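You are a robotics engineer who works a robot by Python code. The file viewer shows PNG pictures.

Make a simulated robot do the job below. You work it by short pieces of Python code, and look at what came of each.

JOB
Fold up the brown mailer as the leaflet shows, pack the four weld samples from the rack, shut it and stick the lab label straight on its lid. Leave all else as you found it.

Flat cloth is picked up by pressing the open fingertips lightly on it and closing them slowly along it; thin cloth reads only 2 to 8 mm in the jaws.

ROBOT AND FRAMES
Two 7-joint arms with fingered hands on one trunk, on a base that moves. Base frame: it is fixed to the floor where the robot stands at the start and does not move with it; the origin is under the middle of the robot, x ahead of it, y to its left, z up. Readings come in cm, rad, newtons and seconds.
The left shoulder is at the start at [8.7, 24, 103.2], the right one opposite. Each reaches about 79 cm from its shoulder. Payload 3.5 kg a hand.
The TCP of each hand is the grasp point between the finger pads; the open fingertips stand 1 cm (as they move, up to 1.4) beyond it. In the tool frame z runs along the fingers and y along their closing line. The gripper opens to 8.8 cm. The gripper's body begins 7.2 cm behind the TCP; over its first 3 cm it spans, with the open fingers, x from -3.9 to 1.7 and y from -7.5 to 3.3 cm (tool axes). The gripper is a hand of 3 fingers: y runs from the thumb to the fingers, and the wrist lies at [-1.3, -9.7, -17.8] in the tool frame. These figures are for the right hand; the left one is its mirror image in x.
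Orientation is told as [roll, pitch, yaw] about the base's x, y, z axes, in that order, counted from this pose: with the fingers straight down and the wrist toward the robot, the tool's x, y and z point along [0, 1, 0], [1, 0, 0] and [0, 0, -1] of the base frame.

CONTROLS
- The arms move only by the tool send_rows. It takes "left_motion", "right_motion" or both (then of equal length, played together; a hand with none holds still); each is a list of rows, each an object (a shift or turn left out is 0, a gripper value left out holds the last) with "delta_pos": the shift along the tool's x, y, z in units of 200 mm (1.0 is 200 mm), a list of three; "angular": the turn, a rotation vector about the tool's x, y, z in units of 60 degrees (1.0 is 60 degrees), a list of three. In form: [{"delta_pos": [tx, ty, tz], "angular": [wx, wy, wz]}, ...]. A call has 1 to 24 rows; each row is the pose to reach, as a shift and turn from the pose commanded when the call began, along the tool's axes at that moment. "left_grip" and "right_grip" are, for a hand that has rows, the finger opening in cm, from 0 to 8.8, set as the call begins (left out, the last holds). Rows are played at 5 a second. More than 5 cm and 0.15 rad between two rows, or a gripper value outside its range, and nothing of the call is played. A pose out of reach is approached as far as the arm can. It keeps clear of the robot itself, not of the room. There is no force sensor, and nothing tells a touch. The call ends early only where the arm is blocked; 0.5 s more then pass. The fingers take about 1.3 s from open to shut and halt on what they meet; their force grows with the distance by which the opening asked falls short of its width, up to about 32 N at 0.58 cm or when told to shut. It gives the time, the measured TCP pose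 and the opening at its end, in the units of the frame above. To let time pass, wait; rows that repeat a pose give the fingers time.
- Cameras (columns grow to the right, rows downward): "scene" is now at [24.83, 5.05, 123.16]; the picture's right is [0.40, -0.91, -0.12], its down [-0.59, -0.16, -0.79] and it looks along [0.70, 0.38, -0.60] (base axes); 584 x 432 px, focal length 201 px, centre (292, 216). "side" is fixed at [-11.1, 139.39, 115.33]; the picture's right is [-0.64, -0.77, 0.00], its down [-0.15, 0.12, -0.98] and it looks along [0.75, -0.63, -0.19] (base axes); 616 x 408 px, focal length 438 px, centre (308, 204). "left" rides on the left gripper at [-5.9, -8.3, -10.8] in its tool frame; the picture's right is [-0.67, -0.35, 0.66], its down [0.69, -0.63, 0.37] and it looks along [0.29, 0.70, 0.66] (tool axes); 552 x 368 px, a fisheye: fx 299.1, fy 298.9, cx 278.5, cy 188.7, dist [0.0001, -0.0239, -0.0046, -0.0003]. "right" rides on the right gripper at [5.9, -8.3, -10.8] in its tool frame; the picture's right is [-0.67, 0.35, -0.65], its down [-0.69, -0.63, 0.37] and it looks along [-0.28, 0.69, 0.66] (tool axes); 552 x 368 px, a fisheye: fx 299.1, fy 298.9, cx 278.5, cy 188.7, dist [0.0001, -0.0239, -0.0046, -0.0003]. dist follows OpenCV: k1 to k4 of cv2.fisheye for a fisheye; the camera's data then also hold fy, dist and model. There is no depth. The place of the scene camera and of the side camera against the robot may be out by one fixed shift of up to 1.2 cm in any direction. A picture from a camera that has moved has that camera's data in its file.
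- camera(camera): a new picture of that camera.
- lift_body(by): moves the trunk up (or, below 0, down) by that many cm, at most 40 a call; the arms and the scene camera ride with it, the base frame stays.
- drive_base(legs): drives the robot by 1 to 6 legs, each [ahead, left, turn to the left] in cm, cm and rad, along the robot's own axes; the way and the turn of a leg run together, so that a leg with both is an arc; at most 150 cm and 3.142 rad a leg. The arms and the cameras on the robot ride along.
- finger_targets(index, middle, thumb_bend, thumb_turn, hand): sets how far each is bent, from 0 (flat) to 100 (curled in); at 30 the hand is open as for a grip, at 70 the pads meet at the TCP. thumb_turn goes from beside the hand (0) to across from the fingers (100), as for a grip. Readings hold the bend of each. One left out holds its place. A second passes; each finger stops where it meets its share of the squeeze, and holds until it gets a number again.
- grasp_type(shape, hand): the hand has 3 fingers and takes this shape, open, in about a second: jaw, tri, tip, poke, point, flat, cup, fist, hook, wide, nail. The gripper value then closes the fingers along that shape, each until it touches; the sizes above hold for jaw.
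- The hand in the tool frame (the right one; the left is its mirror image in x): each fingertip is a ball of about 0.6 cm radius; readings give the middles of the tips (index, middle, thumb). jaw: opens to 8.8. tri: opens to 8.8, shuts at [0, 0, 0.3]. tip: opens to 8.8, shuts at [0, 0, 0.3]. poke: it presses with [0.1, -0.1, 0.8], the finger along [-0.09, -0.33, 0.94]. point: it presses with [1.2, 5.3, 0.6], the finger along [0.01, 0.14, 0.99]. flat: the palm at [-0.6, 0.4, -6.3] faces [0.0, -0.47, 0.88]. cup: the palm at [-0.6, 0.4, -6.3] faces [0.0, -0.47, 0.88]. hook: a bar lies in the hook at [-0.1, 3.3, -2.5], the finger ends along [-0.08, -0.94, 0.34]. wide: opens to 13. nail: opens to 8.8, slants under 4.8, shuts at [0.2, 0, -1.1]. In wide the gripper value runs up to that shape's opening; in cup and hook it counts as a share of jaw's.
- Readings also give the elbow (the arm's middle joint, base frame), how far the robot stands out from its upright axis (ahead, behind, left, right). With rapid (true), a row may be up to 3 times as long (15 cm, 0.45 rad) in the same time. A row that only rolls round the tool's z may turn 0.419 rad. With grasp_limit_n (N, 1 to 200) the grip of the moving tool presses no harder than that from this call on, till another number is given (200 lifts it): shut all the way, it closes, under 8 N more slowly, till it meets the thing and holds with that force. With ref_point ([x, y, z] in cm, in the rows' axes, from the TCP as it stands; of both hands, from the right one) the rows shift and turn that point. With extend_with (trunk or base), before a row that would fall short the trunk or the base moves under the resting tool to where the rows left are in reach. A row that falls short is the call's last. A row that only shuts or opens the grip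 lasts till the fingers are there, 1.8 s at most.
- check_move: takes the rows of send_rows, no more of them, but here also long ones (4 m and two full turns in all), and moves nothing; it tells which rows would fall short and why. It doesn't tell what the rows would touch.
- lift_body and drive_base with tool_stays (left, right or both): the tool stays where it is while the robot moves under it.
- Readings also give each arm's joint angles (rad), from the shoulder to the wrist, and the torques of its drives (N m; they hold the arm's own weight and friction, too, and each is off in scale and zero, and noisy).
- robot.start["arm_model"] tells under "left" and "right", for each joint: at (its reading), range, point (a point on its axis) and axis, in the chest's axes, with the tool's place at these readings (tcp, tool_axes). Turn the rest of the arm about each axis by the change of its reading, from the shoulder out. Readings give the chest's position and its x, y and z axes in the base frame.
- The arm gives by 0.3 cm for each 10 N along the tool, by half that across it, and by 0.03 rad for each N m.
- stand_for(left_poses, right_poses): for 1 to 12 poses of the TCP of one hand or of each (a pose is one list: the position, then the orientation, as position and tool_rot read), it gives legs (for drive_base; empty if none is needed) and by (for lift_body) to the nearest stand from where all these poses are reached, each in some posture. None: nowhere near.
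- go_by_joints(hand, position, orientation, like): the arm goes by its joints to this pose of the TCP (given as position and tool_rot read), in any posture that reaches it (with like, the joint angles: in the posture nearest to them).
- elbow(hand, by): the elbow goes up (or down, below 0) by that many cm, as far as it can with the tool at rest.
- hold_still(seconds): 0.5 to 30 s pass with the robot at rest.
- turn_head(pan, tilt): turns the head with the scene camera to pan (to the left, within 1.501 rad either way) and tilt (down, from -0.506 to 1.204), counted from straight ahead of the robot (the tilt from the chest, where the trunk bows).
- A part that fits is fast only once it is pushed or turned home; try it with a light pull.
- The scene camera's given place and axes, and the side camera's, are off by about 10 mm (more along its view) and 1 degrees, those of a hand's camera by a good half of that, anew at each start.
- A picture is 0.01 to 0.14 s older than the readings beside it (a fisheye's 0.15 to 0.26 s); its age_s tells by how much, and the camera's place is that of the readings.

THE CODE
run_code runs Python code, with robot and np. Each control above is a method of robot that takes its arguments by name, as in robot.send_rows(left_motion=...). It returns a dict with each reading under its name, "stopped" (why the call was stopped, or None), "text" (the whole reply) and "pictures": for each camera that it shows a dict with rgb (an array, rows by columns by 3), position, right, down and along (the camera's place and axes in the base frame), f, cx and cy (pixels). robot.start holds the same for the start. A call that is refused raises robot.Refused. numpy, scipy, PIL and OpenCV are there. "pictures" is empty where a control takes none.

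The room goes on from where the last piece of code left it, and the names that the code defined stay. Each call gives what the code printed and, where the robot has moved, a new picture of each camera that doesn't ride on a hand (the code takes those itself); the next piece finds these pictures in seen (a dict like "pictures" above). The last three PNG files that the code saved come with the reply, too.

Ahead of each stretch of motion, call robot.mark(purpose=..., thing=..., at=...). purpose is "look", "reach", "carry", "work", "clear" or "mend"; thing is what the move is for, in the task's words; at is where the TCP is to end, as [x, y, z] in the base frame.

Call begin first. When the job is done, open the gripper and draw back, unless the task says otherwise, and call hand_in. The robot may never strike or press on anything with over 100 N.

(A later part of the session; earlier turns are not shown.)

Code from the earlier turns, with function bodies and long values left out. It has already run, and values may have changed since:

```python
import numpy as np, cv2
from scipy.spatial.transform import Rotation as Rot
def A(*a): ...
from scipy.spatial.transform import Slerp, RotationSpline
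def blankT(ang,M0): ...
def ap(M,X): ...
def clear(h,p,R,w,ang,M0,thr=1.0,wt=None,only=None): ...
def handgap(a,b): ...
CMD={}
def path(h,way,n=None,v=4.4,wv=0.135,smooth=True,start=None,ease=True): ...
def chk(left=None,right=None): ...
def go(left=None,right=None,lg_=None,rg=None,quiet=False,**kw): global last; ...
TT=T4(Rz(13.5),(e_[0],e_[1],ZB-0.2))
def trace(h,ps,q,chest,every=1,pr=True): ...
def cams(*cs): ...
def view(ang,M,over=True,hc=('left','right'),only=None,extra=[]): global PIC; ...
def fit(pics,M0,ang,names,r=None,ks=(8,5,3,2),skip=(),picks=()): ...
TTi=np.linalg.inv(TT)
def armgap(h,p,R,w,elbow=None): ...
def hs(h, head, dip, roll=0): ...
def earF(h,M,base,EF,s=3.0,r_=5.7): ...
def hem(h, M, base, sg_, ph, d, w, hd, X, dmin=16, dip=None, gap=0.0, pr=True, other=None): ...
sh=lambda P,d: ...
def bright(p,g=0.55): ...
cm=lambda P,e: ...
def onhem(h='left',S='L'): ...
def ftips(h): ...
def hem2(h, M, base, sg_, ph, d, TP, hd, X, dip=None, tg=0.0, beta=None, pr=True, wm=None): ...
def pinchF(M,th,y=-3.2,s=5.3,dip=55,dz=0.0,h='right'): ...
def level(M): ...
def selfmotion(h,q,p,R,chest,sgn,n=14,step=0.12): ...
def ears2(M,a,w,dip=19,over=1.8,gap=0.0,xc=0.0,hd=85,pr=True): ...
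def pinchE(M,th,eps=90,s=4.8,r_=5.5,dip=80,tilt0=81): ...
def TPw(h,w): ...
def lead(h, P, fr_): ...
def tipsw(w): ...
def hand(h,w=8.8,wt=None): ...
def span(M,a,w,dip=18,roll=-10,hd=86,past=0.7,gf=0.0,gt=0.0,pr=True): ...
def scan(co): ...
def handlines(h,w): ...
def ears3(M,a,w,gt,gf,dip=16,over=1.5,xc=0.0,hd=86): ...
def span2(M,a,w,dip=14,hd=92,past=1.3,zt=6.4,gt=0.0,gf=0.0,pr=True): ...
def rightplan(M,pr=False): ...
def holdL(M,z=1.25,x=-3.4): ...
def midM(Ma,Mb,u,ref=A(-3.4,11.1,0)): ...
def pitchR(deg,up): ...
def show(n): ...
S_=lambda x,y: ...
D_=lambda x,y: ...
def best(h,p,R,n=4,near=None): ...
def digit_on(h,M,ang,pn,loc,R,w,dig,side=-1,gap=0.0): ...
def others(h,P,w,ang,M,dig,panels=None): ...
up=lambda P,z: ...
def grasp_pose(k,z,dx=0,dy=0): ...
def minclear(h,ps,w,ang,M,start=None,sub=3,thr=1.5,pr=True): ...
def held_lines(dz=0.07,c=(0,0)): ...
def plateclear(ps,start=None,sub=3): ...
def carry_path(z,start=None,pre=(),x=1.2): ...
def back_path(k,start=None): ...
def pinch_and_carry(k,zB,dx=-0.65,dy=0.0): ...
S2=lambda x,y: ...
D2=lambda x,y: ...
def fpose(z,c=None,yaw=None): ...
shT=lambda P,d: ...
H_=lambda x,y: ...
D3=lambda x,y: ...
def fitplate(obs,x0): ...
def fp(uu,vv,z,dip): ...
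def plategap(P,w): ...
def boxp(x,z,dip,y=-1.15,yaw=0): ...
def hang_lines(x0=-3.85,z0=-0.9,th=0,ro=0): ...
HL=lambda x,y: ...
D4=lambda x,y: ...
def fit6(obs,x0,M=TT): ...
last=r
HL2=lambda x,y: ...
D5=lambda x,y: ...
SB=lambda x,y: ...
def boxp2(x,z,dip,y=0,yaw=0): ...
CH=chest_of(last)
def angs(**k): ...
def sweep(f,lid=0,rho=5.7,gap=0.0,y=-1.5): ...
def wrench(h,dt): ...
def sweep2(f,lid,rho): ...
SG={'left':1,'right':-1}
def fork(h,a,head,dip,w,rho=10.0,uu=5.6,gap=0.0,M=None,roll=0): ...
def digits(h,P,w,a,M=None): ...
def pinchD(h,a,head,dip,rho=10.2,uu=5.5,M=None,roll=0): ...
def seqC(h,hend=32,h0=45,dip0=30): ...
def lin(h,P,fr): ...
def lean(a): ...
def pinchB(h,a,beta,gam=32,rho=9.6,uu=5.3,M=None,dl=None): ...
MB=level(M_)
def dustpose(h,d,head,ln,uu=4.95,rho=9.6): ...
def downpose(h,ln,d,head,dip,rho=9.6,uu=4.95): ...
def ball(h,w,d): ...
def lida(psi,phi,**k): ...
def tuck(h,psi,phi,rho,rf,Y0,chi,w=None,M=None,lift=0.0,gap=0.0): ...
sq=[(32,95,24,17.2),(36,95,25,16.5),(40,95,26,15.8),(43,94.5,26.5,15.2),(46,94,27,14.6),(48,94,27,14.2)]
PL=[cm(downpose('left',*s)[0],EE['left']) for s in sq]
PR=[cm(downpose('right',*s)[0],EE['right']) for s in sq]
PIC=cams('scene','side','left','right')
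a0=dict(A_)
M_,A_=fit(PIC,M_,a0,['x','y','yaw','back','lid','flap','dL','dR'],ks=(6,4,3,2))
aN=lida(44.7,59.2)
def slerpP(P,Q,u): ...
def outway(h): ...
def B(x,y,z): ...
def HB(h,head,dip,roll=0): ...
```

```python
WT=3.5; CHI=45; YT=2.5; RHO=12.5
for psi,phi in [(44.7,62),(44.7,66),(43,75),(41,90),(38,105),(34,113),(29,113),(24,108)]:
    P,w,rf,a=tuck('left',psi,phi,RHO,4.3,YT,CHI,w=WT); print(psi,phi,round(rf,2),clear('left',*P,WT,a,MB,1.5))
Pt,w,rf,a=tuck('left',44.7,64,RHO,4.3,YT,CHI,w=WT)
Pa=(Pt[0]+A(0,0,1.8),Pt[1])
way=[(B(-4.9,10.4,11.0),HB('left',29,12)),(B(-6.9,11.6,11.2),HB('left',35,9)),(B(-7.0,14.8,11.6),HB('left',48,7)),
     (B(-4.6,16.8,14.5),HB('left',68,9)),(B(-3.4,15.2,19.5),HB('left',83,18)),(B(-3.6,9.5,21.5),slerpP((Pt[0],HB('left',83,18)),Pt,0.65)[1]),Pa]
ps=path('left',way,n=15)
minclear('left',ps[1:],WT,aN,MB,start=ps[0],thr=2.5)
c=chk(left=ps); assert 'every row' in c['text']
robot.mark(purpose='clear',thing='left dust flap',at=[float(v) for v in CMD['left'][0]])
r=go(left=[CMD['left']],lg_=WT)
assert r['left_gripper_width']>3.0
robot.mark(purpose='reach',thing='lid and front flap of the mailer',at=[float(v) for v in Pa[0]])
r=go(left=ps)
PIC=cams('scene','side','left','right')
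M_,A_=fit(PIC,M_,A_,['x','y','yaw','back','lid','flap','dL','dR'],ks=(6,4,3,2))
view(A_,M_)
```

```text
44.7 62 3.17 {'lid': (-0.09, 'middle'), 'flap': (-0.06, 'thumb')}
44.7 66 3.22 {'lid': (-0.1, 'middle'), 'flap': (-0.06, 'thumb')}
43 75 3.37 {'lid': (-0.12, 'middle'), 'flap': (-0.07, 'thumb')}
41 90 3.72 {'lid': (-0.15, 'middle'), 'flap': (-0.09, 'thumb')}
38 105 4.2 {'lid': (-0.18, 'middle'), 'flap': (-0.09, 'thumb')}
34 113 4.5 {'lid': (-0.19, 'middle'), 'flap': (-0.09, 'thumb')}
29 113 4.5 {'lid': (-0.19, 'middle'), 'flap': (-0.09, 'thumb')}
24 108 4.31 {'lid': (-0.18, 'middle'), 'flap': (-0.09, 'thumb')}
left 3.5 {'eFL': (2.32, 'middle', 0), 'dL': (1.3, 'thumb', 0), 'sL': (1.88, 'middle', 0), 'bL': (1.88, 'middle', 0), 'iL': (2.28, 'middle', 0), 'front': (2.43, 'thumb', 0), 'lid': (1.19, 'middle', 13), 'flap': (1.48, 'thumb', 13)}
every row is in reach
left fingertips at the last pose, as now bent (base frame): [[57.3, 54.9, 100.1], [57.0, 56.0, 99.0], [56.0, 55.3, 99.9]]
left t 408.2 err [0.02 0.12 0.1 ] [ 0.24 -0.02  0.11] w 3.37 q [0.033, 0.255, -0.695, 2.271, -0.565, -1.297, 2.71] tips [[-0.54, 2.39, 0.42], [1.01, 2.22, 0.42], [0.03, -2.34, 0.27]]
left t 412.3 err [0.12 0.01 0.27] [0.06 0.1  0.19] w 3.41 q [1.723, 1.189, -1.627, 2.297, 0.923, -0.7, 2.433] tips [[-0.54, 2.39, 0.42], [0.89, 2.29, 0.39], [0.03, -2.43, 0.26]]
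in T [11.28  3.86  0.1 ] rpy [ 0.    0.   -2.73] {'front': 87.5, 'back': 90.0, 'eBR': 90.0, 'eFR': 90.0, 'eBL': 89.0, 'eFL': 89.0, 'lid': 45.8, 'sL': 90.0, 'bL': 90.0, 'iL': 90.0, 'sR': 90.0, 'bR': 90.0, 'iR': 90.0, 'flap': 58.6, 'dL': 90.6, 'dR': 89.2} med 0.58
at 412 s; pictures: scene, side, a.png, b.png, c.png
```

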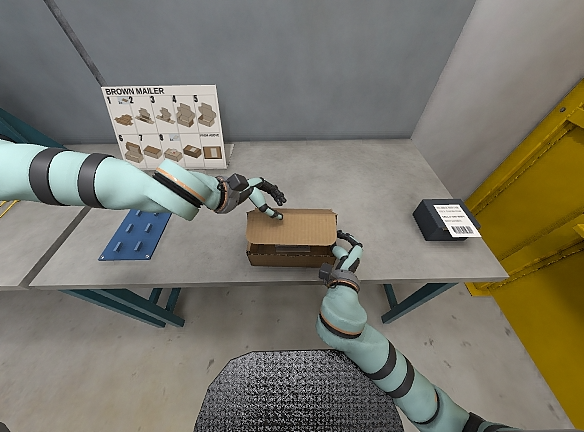

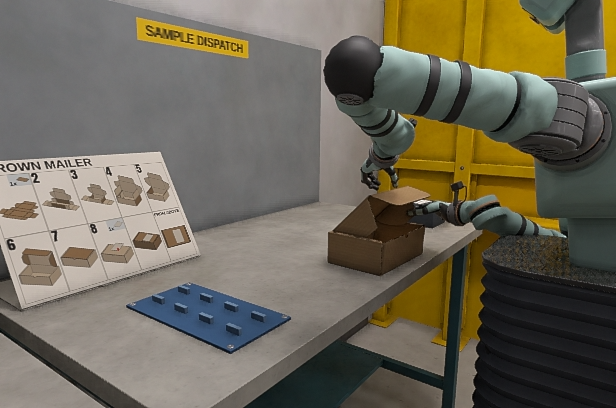

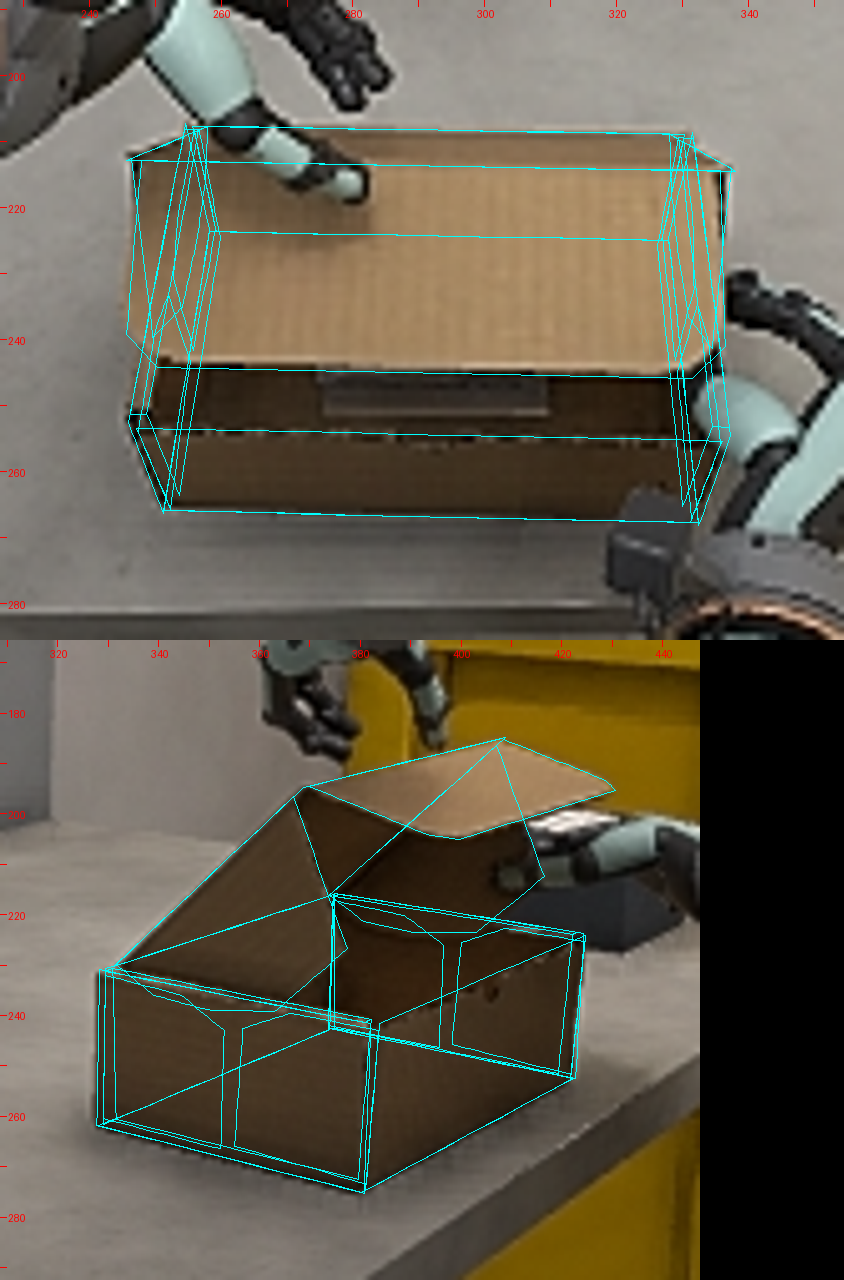

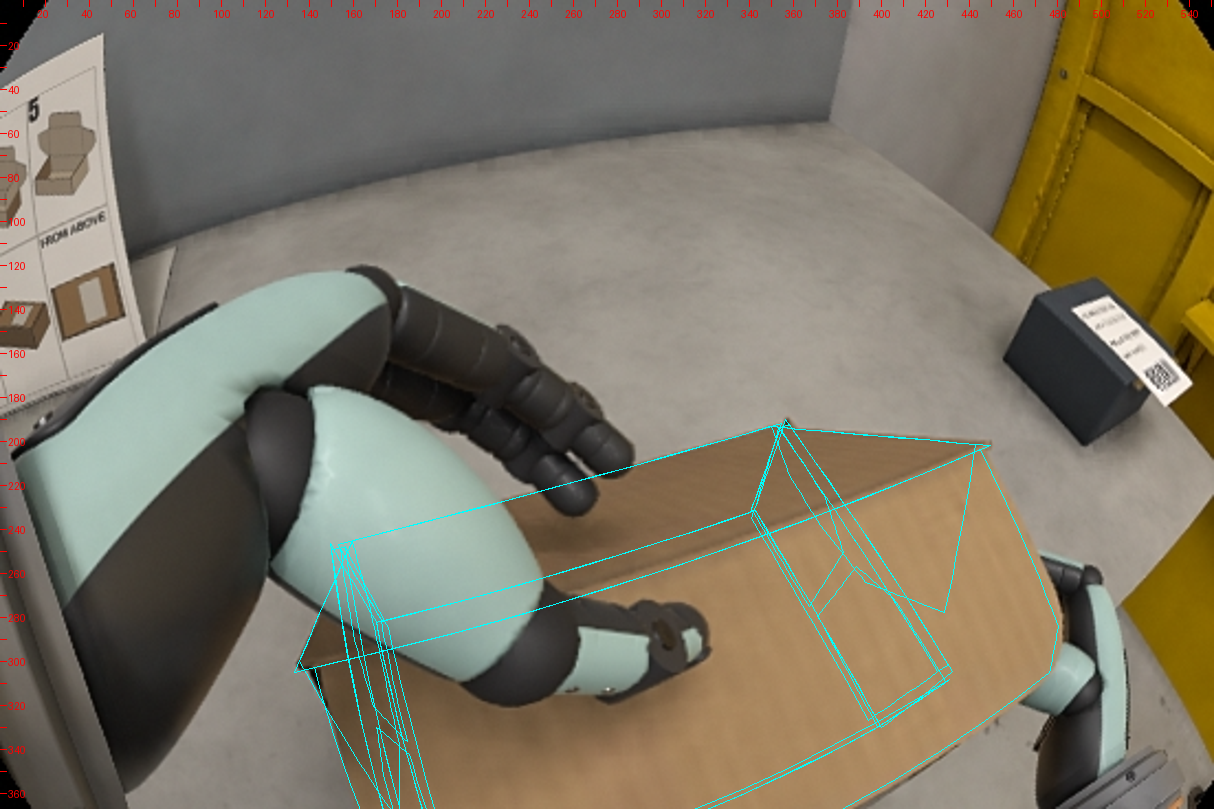

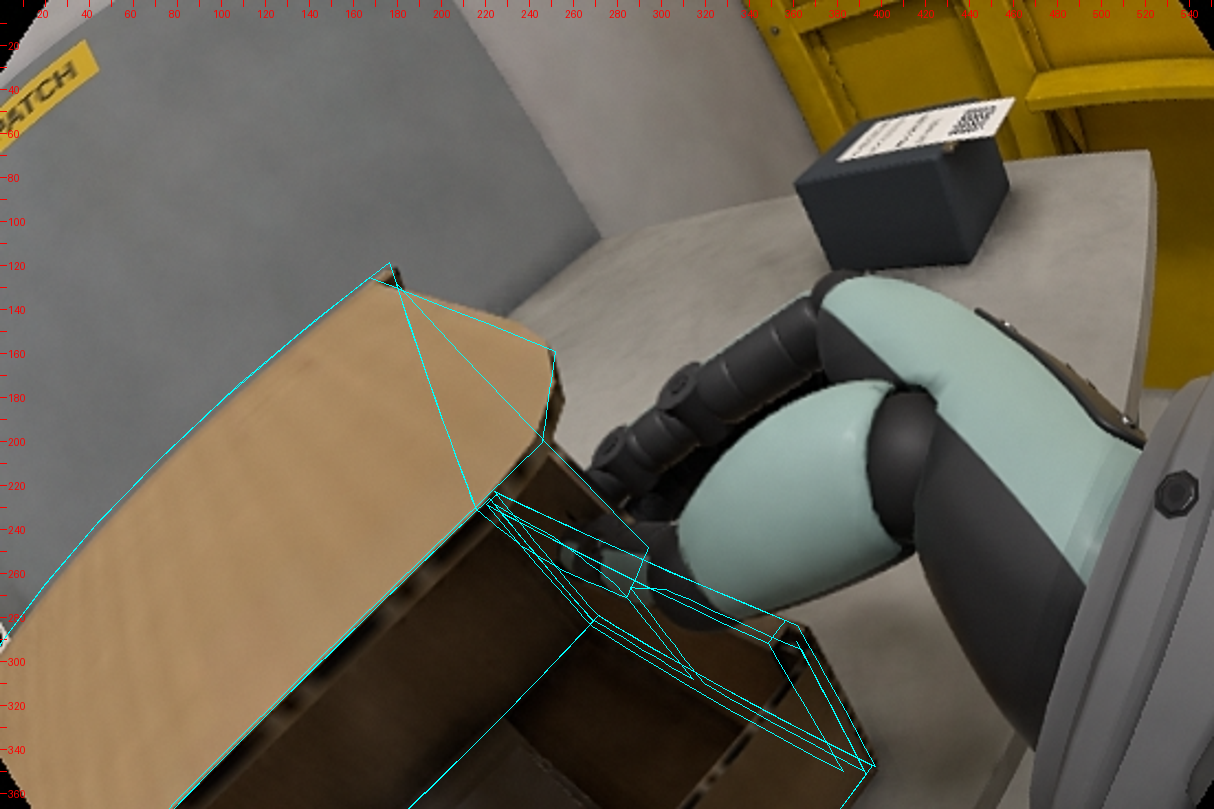

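```python
MB=M_.copy(); MBi=np.linalg.inv(MB); ML=MB
EL=A(0.12,0.01,0.22)
def TK(psi,phi,rho=None,**k): return cm(tuck('left',psi,phi,RHO if rho is None else rho,4.3,YT,CHI,w=WT,**k)[0],EL)
Pt=TK(44,63)
p1=lin('left',Pt,[0.45,0.85,1.0])
st_=[(44,65),(44,68),(43.7,72),(43.3,77),(42.7,83),(42,90),(41,97),(40,103),(39,108),(38,112),(37,115)]
PL=[TK(*s) for s in st_]
wayR=[(B(-4.9,-10.4,11.0),HB('right',29,12)),(B(-6.9,-11.6,11.2),HB('right',33,10)),(B(-7.6,-15.0,11.6),HB('right',36,10,8)),(B(-8.0,-19.5,12),HB('right',33,11,22))]
PR=path('right',wayR,n=8); PR=PR+[PR[-1]]*(len(PL)-len(PR))
for s,P,Q in zip(st_,PR,PL): print(s,np.round(ap(MBi,P[0]),1),clear('right',*P,3.5,lida(*s),MB,2.5),handgap((*Q,3.5),(*P,3.5)))
c=chk(left=p1+PL,right=[CMD['right']]*3+PR)
```

```text
(44, 65) [ -4.3 -10.3  10.9] {'flap': (2.17, 'thumb'), 'eFR': (2.0, 'middle'), 'dR': (1.12, 'index'), 'sR': (1.54, 'middle'), 'bR': (1.54, 'middle'), 'iR': (1.88, 'middle')} (11.3, 'thumb', 'thumb')
(44, 68) [ -6.4 -11.   11.1] {'front': (2.42, 'thumb'), 'dR': (1.62, 'thumb'), 'sR': (2.03, 'middle'), 'bR': (2.03, 'middle'), 'iR': (2.45, 'middle')} (11.9, 'thumb', 'thumb')
(43.7, 72) [ -7.2 -12.8  11.3] {'dR': (1.99, 'thumb')} (13.5, 'thumb', 'thumb')
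(43.3, 77) [ -7.5 -14.4  11.5] {} (14.9, 'thumb', 'thumb')
(42.7, 83) [ -7.7 -15.8  11.7] {} (16.1, 'thumb', 'thumb')
(42, 90) [ -7.9 -17.3  11.8] {} (17.4, 'thumb', 'thumb')
(41, 97) [ -8.  -18.8  12. ] {} (18.8, 'thumb', 'thumb')
(40, 103) [ -8.  -19.5  12. ] {} (19.4, 'thumb', 'thumb')
(39, 108) [ -8.  -19.5  12. ] {} (19.3, 'thumb', 'thumb')
(38, 112) [ -8.  -19.5  12. ] {} (19.2, 'thumb', 'thumb')
(37, 115) [ -8.  -19.5  12. ] {} (19.2, 'thumb', 'thumb')
every row is in reach
left fingertips at the last pose, as now bent (base frame): [[57.2, 55.0, 96.3], [57.6, 56.0, 95.5], [53.9, 54.8, 92.7]]
right fingertips at the last pose, as now bent (base frame): [[56.0, 32.9, 92.7], [56.3, 32.4, 91.5], [55.3, 33.3, 91.8]]
at 412 s; pictures: scene, side
```

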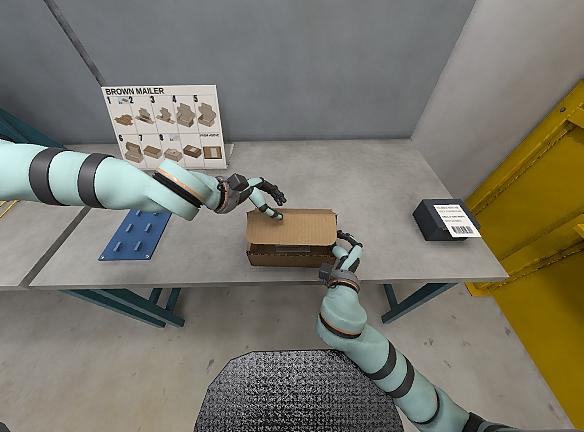

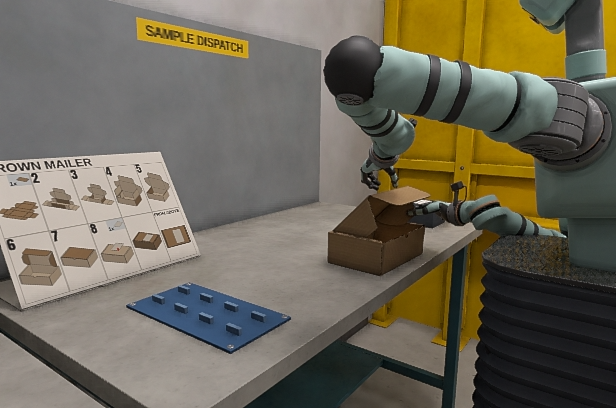

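```python
robot.mark(purpose='reach',thing='lid and front flap of the mailer',at=[float(v) for v in Pt[0]])
r=go(left=p1)
robot.mark(purpose='clear',thing='right dust flap',at=[float(v) for v in CMD['right'][0]])
r=go(right=[CMD['right']],rg=3.5)
assert r['right_gripper_width']>3.0
robot.mark(purpose='work',thing='front flap of the mailer',at=[float(v) for v in PL[-1][0]])
r=go(left=PL,right=PR)
PIC=cams('scene','side','left','right')
a0=dict(A_); a0.update(lid=52,flap=108,dL=89,dR=89)
M_,A_=fit(PIC,M_,a0,['x','y','yaw','back','lid','flap'],ks=(8,6,4,3,2))
view(A_,M_)
```

```text
left t 413.4 err [0.1  0.01 0.41] [ 0.12 -0.2  -0.23] w 3.49 q [1.642, 1.173, -1.607, 2.302, 0.836, -0.73, 2.477] tips [[-0.54, 2.39, 0.42], [0.75, 2.35, 0.32], [0.01, -2.52, 0.23]]
right t 414.9 err [-0.21  0.07 -0.05] [-0.23 -0.17 -0.11] w 3.56 q [0.058, 0.225, -0.799, 2.246, -0.649, -1.52, 2.882] tips [[0.5, 2.43, 0.34], [-0.9, 2.38, 0.24], [-0.03, -2.45, 0.26]]
left t 417.5 err [ 0.   -0.18  0.18] [-0.09  0.33 -0.42] w 3.47 q [0.915, 1.018, -1.395, 2.339, -0.525, -1.08, 2.615] tips [[-0.54, 2.39, 0.42], [0.91, 2.37, 0.45], [-0.01, -2.42, 0.27]]
right t 417.5 err [-0.28 -0.01  0.01] [ 0.05  0.07 -0.  ] w 3.56 q [-0.351, 0.489, -0.494, 2.405, -1.101, -0.777, 2.754] tips [[0.52, 2.31, 0.37], [-0.9, 2.38, 0.24], [-0.03, -2.45, 0.26]]
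in T [11.29  3.92  0.1 ] rpy [ 0.    0.   -3.37] {'front': 87.5, 'back': 90.1, 'eBR': 90.0, 'eFR': 90.0, 'eBL': 89.0, 'eFL': 89.0, 'lid': 53.5, 'sL': 90.0, 'bL': 90.0, 'iL': 90.0, 'sR': 90.0, 'bR': 90.0, 'iR': 90.0, 'flap': 110.2, 'dL': 89.0, 'dR': 89.0} med 0.53
at 418 s; pictures: scene, side, a.png, b.png, c.png
```

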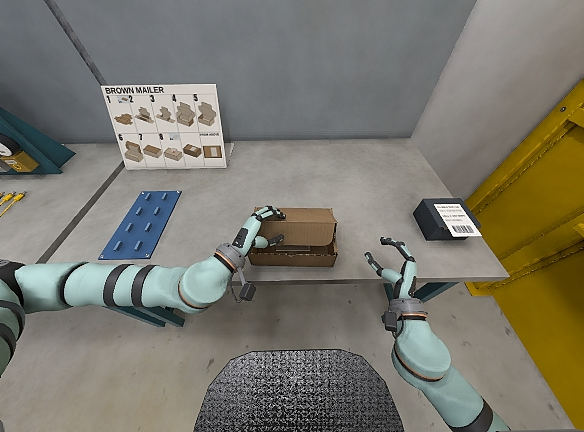

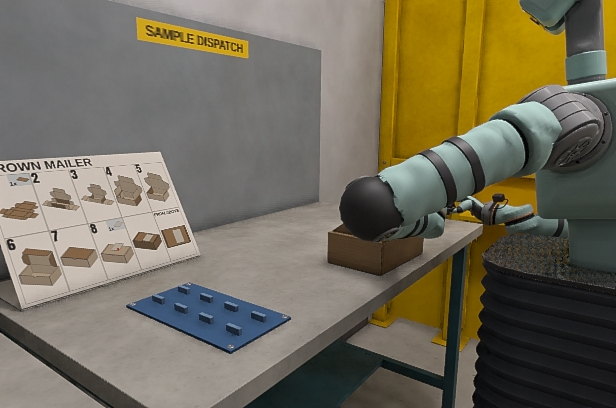

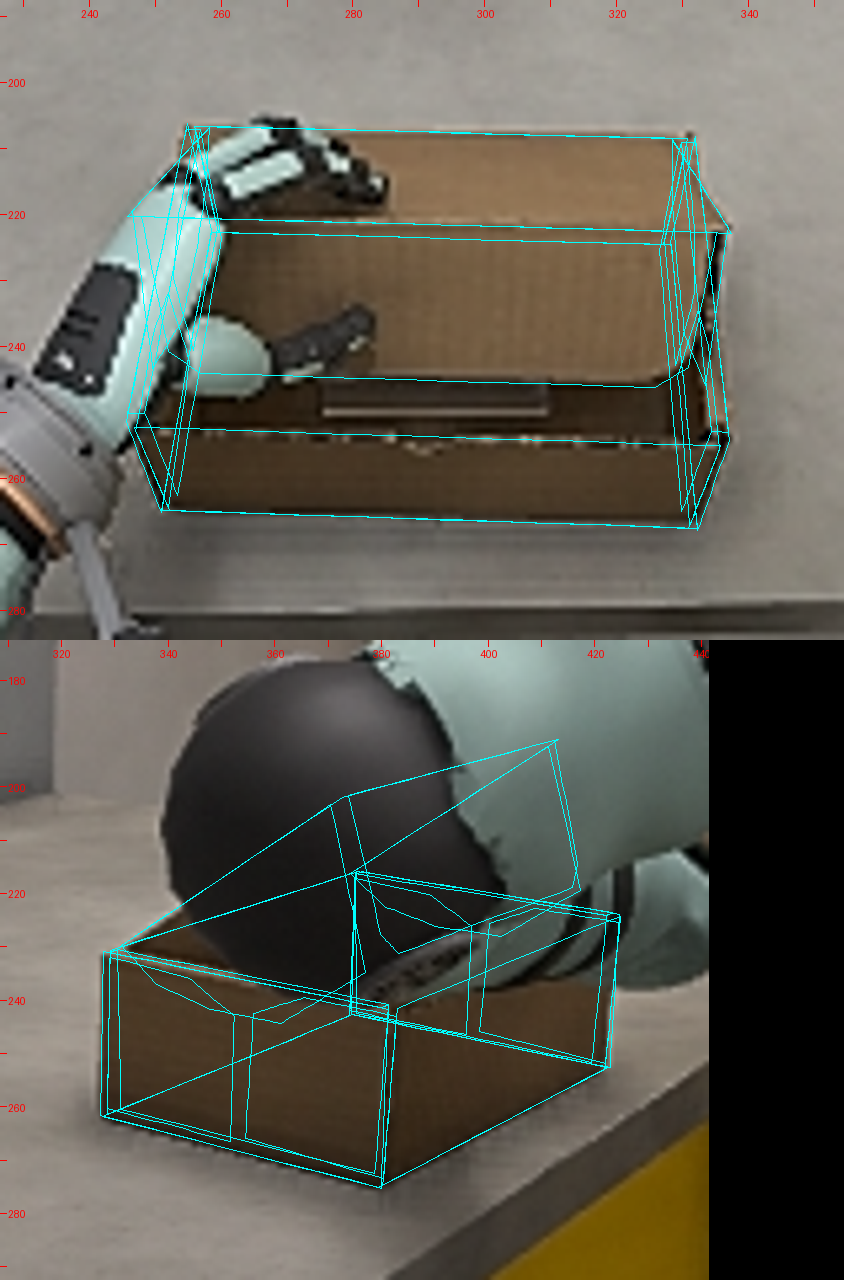

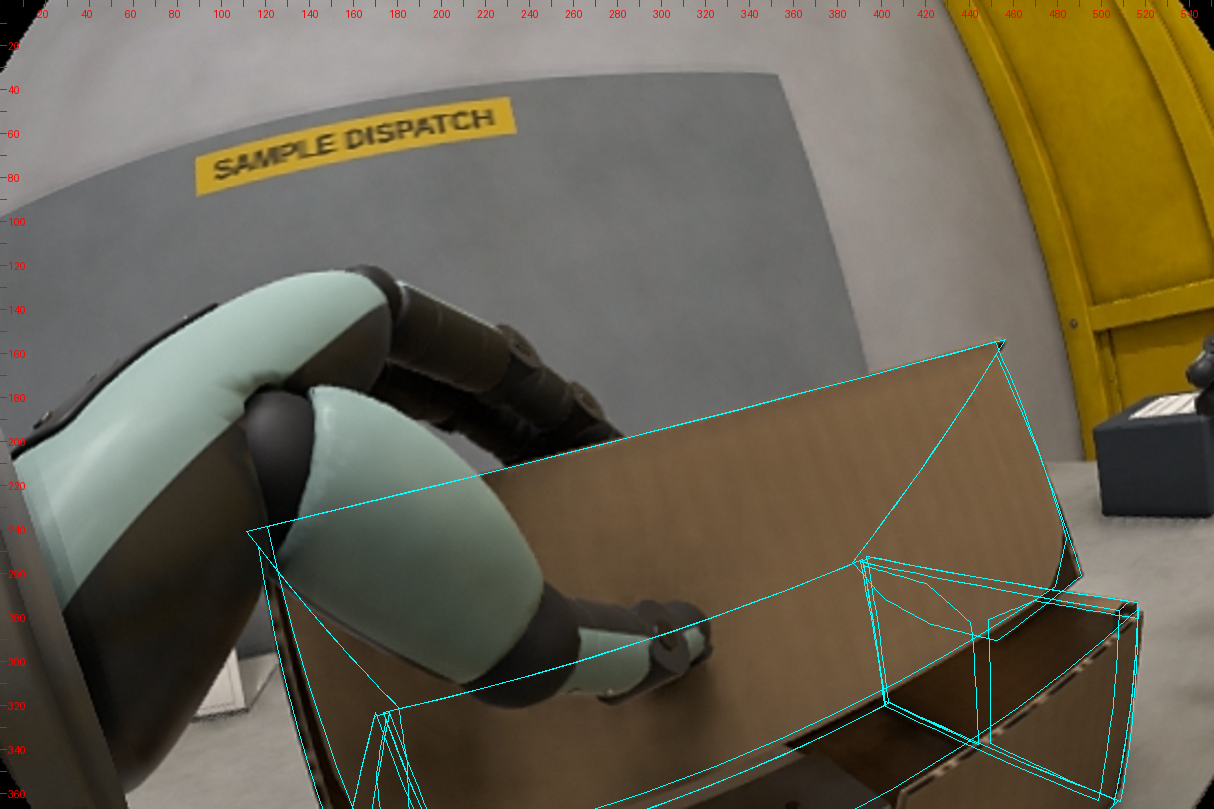

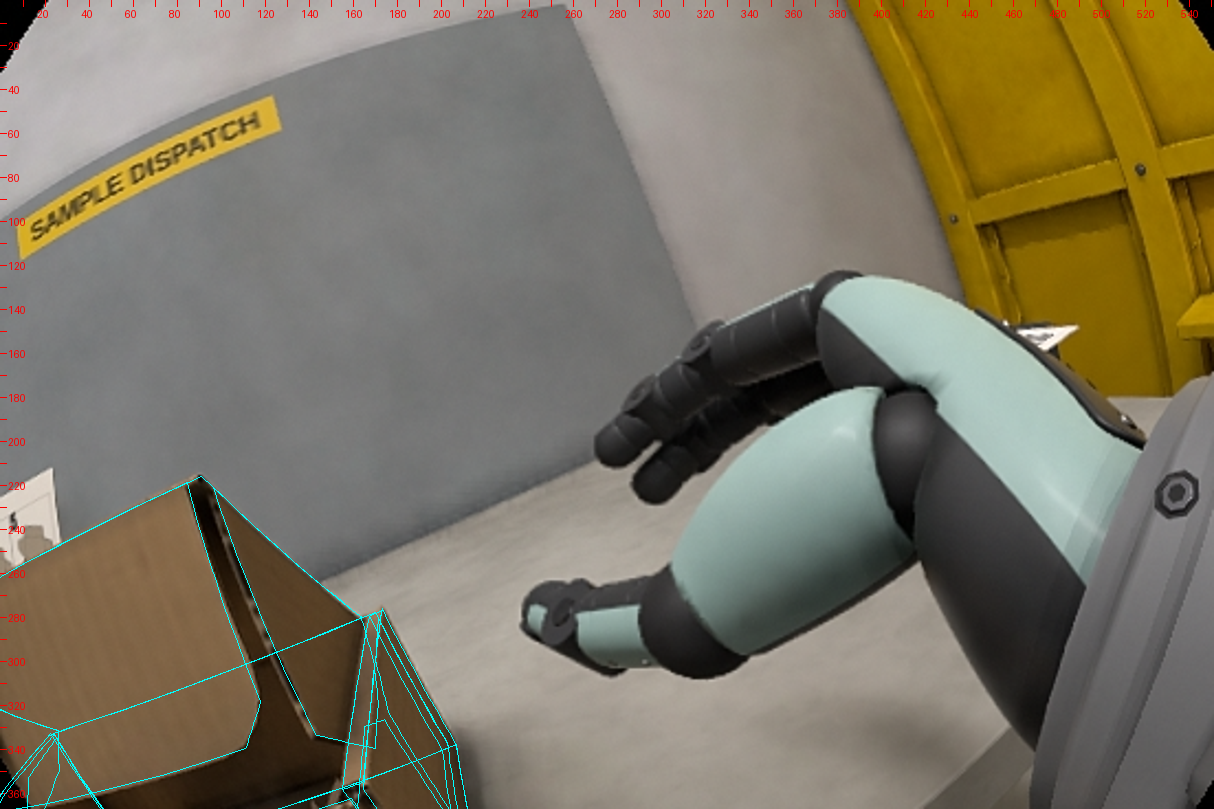

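```python
st_=[(35,116),(33,117),(31,117),(29,117),(27,116),(25.5,114.5),(24.5,113.5)]
PL=[TK(*s) for s in st_]
for s,P in zip(st_,PL):
    a=lida(s[0]-0.6,s[1]-4.8); Ts=blankT(a,np.eye(4)); tip=ap(Ts['flap'],A(29.98+7.25,0,0))
    print(s,'flap tip',np.round(tip,2),clear('left',P[0]+A(0,-0.18,0.18),P[1],WT,a,MB,2.0))
print(np.round(ap(blankT(a,np.eye(4))['front'],A(-15.43,0,0)),2))
c=chk(left=PL); assert 'every row' in c['text']
```

```text
(35, 116) flap tip [-6.37  0.    9.16] {'lid': (-0.18, 'middle'), 'flap': (-0.33, 'thumb')}
(33, 117) flap tip [-6.28  0.    8.66] {'lid': (-0.18, 'middle'), 'flap': (-0.33, 'thumb')}
(31, 117) flap tip [-6.29  0.    8.19] {'lid': (-0.18, 'middle'), 'flap': (-0.33, 'thumb')}
(29, 117) flap tip [-6.29  0.    7.71] {'lid': (-0.17, 'middle'), 'flap': (-0.33, 'thumb')}
(27, 116) flap tip [-6.4   0.    7.25] {'front': (1.85, 'thumb'), 'lid': (-0.17, 'middle'), 'flap': (-0.32, 'thumb')}
(25.5, 114.5) flap tip [-6.56  0.    6.9 ] {'front': (1.55, 'thumb'), 'lid': (-0.16, 'middle'), 'flap': (-0.31, 'thumb')}
(24.5, 113.5) flap tip [-6.67  0.    6.67] {'front': (1.35, 'thumb'), 'lid': (-0.16, 'middle'), 'flap': (-0.3, 'thumb')}
[-7.78  0.    7.99]
every row is in reach
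left fingertips at the last pose, as now bent (base frame): [[55.6, 54.7, 94.0], [56.2, 55.8, 93.4], [53.1, 54.6, 89.9]]
at 418 s; pictures: scene, side
```

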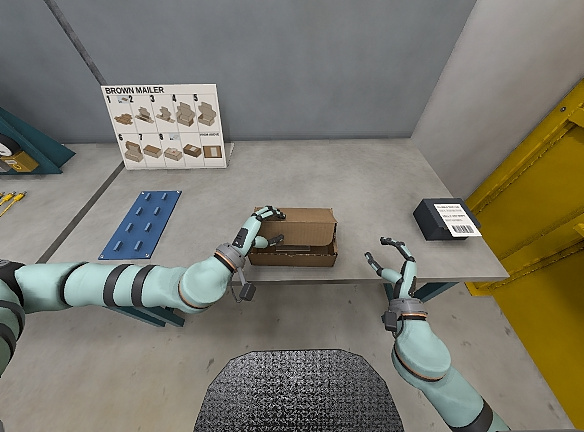

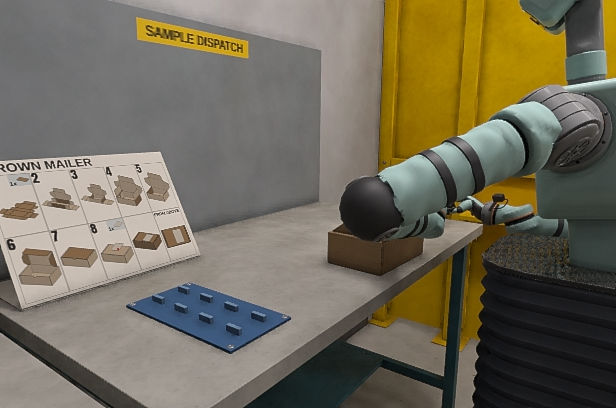

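```python
st_=[(35,115),(32.5,115),(30,115),(27.5,114.5),(25.3,113),(23.8,111)]
PL=[TK(*s) for s in st_]
robot.mark(purpose='work',thing='front flap of the mailer',at=[float(v) for v in PL[-1][0]])
r=go(left=PL)
PIC=cams('scene','side','left','right')
a0=dict(A_); a0.update(lid=66.5,flap=107)
M_,A_=fit(PIC,M_,a0,['x','y','yaw','back','lid','flap'],ks=(6,4,3,2))
view(A_,M_)
```

```text
left t 419.2 err [-0.03  0.07  0.31] [-0.23  0.18 -0.19] w 3.58 q [0.812, 0.958, -1.456, 2.231, -0.874, -1.126, 2.724] tips [[-0.54, 2.39, 0.42], [0.93, 2.47, 0.45], [0.1, -2.43, 0.18]]
in T [11.26  3.87  0.1 ] rpy [ 0.    0.   -3.18] {'front': 87.5, 'back': 90.3, 'eBR': 90.0, 'eFR': 90.0, 'eBL': 89.0, 'eFL': 89.0, 'lid': 65.2, 'sL': 90.0, 'bL': 90.0, 'iL': 90.0, 'sR': 90.0, 'bR': 90.0, 'iR': 90.0, 'flap': 109.2, 'dL': 89.0, 'dR': 89.0} med 0.54
at 419 s; pictures: scene, side, a.png, b.png, c.png
```

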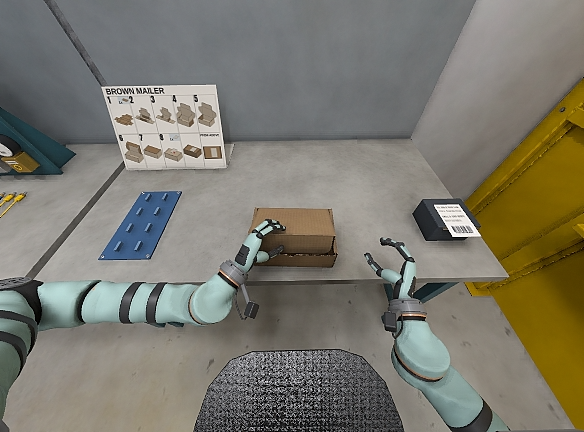

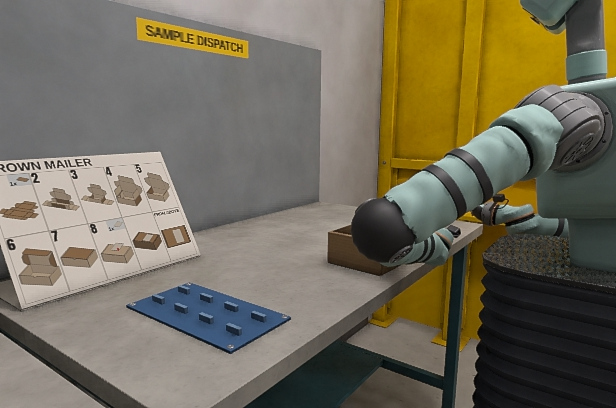

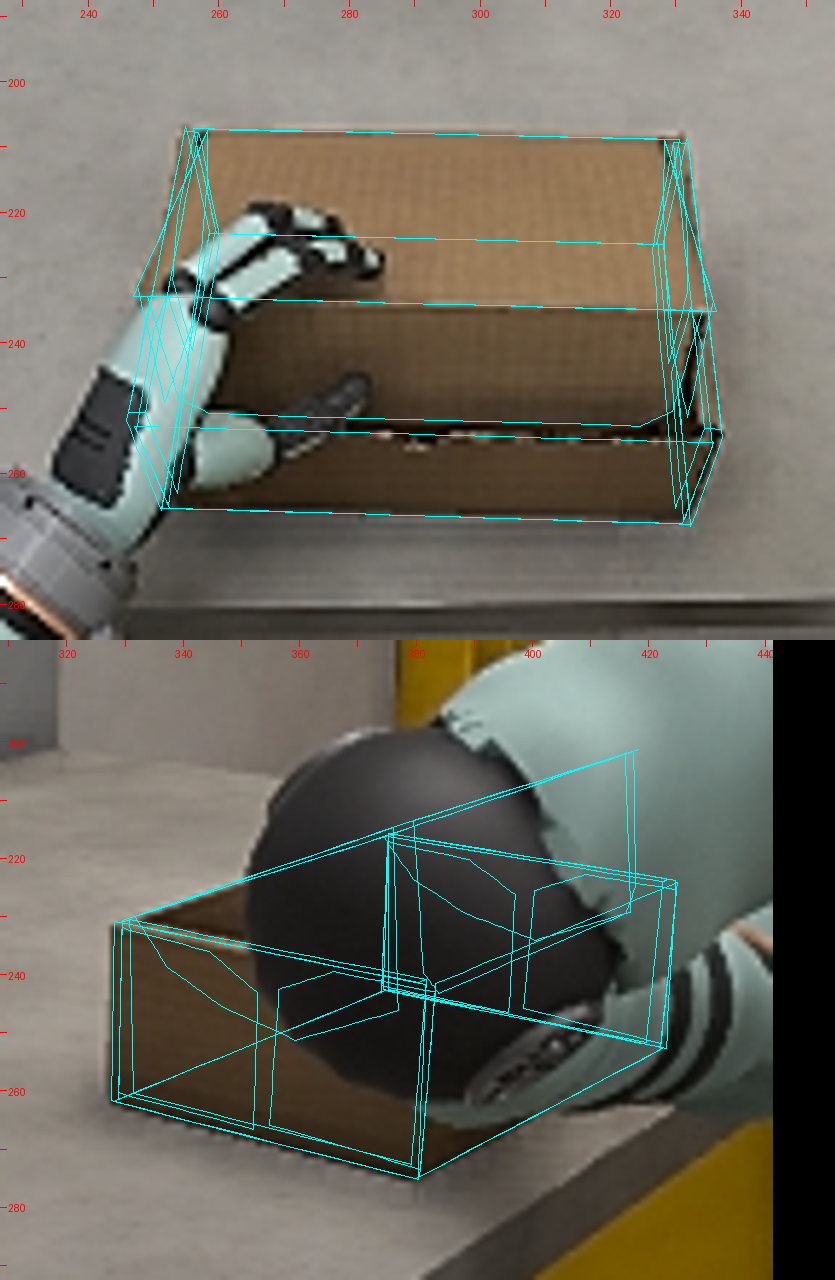

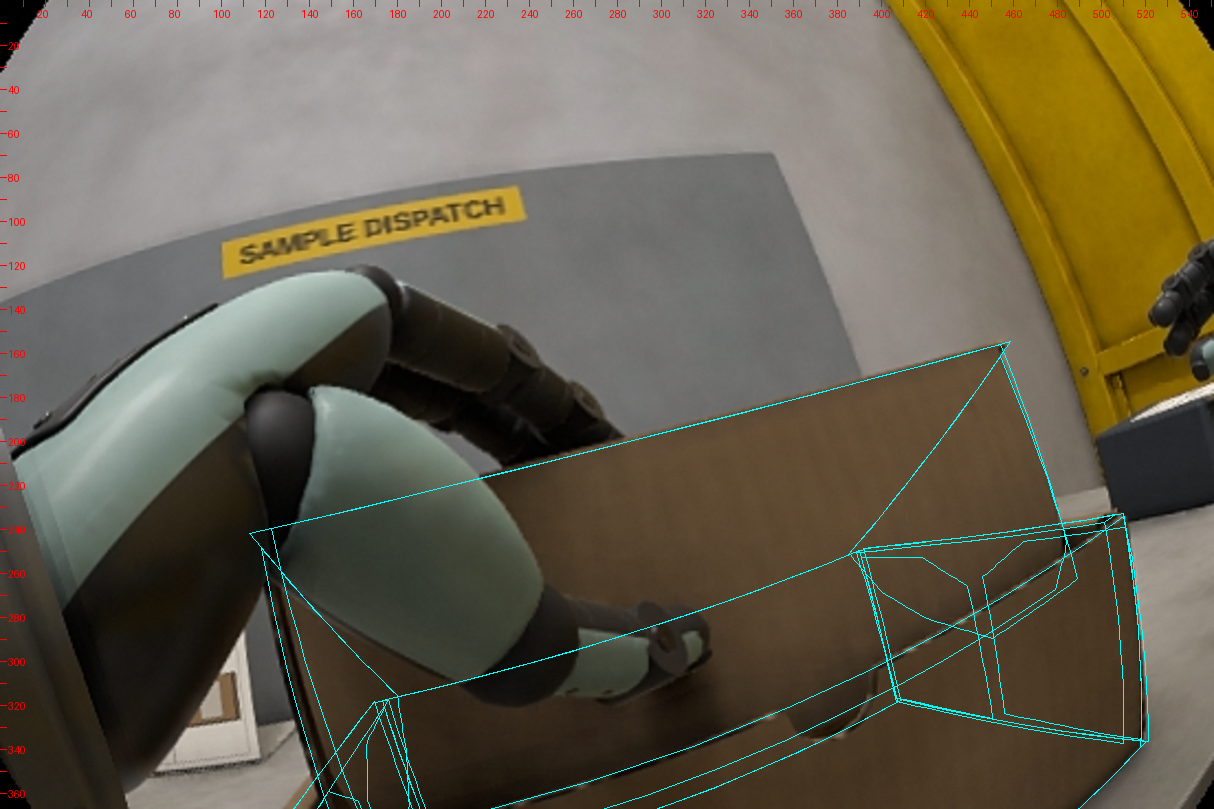

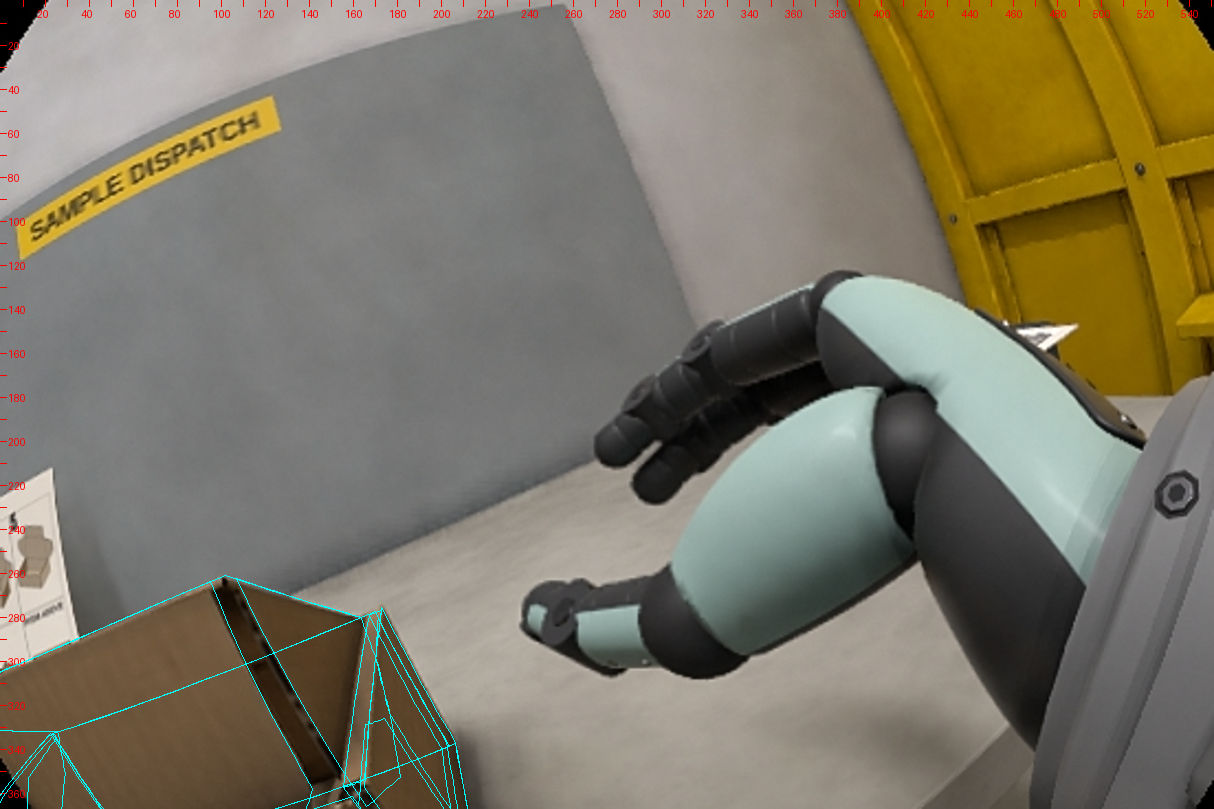

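```python
def TK2(psi,th,rho=RHO,Y0=YT,chi=CHI,w=WT,lift=0.0,h='left'):
    a=lida(psi,92); Ts=blankT(a,MB); s=SG[h]; n=-Ts['lid'][:3,2]
    F=ap(Ts['lid'],A(15.43+rho,Y0,0))+n*(0.75+lift)
    y=MB[:3,:3]@A(np.cos(np.radians(th)),0,np.sin(np.radians(th))); Yb=MB[:3,1]
    z0=MB[:3,:3]@A(np.sin(np.radians(th)),0,-np.cos(np.radians(th)))
    z=np.cos(np.radians(chi))*z0-s*np.sin(np.radians(chi))*Yb
    R=np.stack([np.cross(y,z),y,z],1)
    fb=(ball(h,w,'index')+ball(h,w,'middle'))/2
    p=F-R@fb
    dmin=min((p+R@ball(h,w,d)-F)@n for d in ('index','middle'))
    return p-n*dmin,R
print(np.round(MBi[:3,:3]@CMD['left'][1][:,1],2), np.round(ap(MBi,CMD['left'][0]),2))
print(np.round(ap(MBi,cm(TK2(23.8,54),EL)[0]),2))
st_=[(23.3,48,40),(22,41,34),(19.5,34,28),(16,28,22),(12,23,18),(8,19,15),(4.5,17,13),(1.5,16,12),(-0.7,16,12),(-2,16,12)]
PL=[cm(TK2(s[0],s[1],chi=s[2]+5),EL) for s in st_]
for s,P in zip(st_,PL):
    a=lida(max(s[0],0),90+0.55*max(s[0],0)); 
    print(s,np.round(ap(MBi,P[0]),1),[np.round(ap(MBi,P[0]+EL+P[1]@ball('left',WT,d)),1).tolist() for d in ('index','middle','thumb')],clear('left',P[0]+EL,P[1],WT,a,MB,2.0))
trace('left',PL,np.array(last['left_joint angles']),CH,every=3)
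def HT(h,head,dip,roll=0): return TT[:3,:3]@hs(h,-SG[h]*head,dip,roll)
def Tp(x,y,z): return ap(TT,A(x,y,z))
print(np.round(ap(TTi,CMD['right'][0]),1))
Rg=HT('right',-0.7,22,90); print(np.round(TTi[:3,:3]@Rg,2))
wayR=[(Tp(1.8,-24,11.5),HT('right',22,15,48)),(Tp(1.5,-35,9.5),HT('right',7,20,76)),(Tp(3.5,-42.8,7.6),Rg)]
PR=path('right',wayR,n=10)
print([round(armgap('right',*P,3.5) if np.isscalar(armgap('right',*P,3.5)) else armgap('right',*P,3.5)[0],1) for P in PR])
trace('right',PR,np.array(last['right_joint angles']),CH,every=3)
c=chk(left=PL,right=PR)
```

```text
[ 0.6 -0.   0.8] [-5.63  2.68 11.67]
[-5.73  2.59 11.69]
(23.3, 48, 40) [-5.9  2.6 11.8] [[-4.2, 2.0, 14.1], [-3.5, 3.0, 13.4], [-7.5, 2.4, 10.0]] {'front': (1.51, 'thumb'), 'lid': (-0.18, 'middle'), 'flap': (-0.12, 'thumb')}
(22, 41, 34) [-6.3  2.6 11.9] [[-4.2, 2.0, 13.9], [-3.7, 3.0, 13.2], [-8.0, 2.4, 10.2]] {'front': (1.69, 'thumb'), 'lid': (-0.16, 'middle'), 'flap': (0.39, 'thumb')}
(19.5, 34, 28) [-6.6  2.5 11.7] [[-4.4, 1.9, 13.4], [-4.0, 3.1, 12.8], [-8.6, 2.4, 10.3]] {'front': (1.79, 'thumb'), 'lid': (-0.14, 'middle'), 'flap': (0.89, 'thumb')}
(16, 28, 22) [-7.   2.5 11.2] [[-4.6, 1.9, 12.6], [-4.3, 3.1, 12.1], [-9.2, 2.4, 10.0]] {'front': (1.75, 'thumb'), 'lid': (-0.11, 'middle'), 'flap': (1.24, 'index')}
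(12, 23, 18) [-7.4  2.5 10.6] [[-4.9, 1.9, 11.8], [-4.6, 3.1, 11.3], [-9.6, 2.4, 9.6]] {'front': (1.66, 'thumb'), 'lid': (-0.08, 'middle'), 'flap': (1.28, 'index')}
(8, 19, 15) [-7.6  2.4  9.9] [[-5.0, 1.9, 10.9], [-4.9, 3.1, 10.5], [-10.0, 2.3, 9.1]] {'front': (1.58, 'thumb'), 'lid': (-0.05, 'middle'), 'flap': (1.31, 'index')}
(4.5, 17, 13) [-7.8  2.4  9.3] [[-5.2, 1.8, 10.1], [-5.0, 3.2, 9.7], [-10.2, 2.3, 8.5]] {'front': (1.52, 'thumb'), 'lid': (-0.03, 'middle'), 'flap': (1.33, 'index')}
(1.5, 16, 12) [-7.9  2.4  8.7] [[-5.2, 1.8, 9.5], [-5.1, 3.2, 9.1], [-10.3, 2.3, 7.9]] {'front': (1.55, 'thumb'), 'lid': (-0.01, 'middle'), 'flap': (1.31, 'middle')}
(-0.7, 16, 12) [-7.9  2.4  8.2] [[-5.3, 1.8, 9.0], [-5.2, 3.2, 8.6], [-10.3, 2.3, 7.4]] {'front': (1.61, 'thumb'), 'lid': (-0.15, 'middle'), 'flap': (1.25, 'middle')}
(-2, 16, 12) [-7.9  2.4  7.9] [[-5.3, 1.8, 8.7], [-5.2, 3.2, 8.3], [-10.3, 2.3, 7.2]] {'front': (1.64, 'thumb'), 'lid': (-0.44, 'middle'), 'flap': (1.14, 'index')}
    0 e 0.0 0.00 [ 0.64  0.94 -1.24  2.27 -0.79 -0.94  2.52] m 0.24 elb [-15.  49.  18.] wr [-9. 21. 13.]
    3 e 0.0 0.00 [ 0.51  0.67 -0.94  2.45  0.16 -1.44  1.82] m 0.06 elb [-17.  43.  11.] wr [-11.  17.  20.]
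    6 e 0.0 0.00 [ 0.41  0.4  -0.78  2.42  0.43 -1.81  1.62] m 0.09 elb [-19.  37.   7.] wr [-10.  14.  22.]
    9 e 0.0 0.00 [ 0.33  0.33 -0.75  2.39  0.38 -1.77  1.5 ] m 0.12 elb [-22.  35.   6.] wr [-10.  14.  21.]
[  2.4 -15.2  12.1]
[[ 0.01  0.37  0.93]
 [ 1.   -0.   -0.01]
 [ 0.    0.93 -0.37]]
[np.float64(17.4), np.float64(15.7), np.float64(14.1), np.float64(12.4), np.float64(10.4), np.float64(8.5), np.float64(6.9), np.float64(5.9), np.float64(4.5), np.float64(3.7)]
    0 e 0.0 0.00 [-0.43  0.36 -0.37  2.39 -1.2  -0.55  2.63] m 0.13 elb [-44. -29.   9.] wr [-18. -18.  10.]
    3 e 0.1 0.03 [-0.47  0.64 -0.23  2.29 -1.59 -0.66  2.97] m 0.03 elb [-44. -37.  13.] wr [-18. -26.   8.]
    6 e 0.3 0.11 [-0.51  0.97 -0.21  2.14 -1.56 -0.97  2.97] m 0.03 elb [-42. -44.  20.] wr [-19. -35.   7.]
    9 e 0.6 0.18 [-0.46  1.16 -0.21  1.86 -1.56 -1.09  2.97] m 0.03 elb [-39. -47.  24.] wr [-17. -44.   5.]
every row is in reach
left fingertips at the last pose, as now bent (base frame): [[54.3, 54.2, 88.6], [54.3, 55.7, 88.2], [49.5, 53.9, 87.2]]
right fingertips at the last pose, as now bent (base frame): [[64.1, 7.0, 89.6], [64.5, 5.6, 89.7], [62.4, 6.1, 85.3]]
at 419 s; pictures: scene, side
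```

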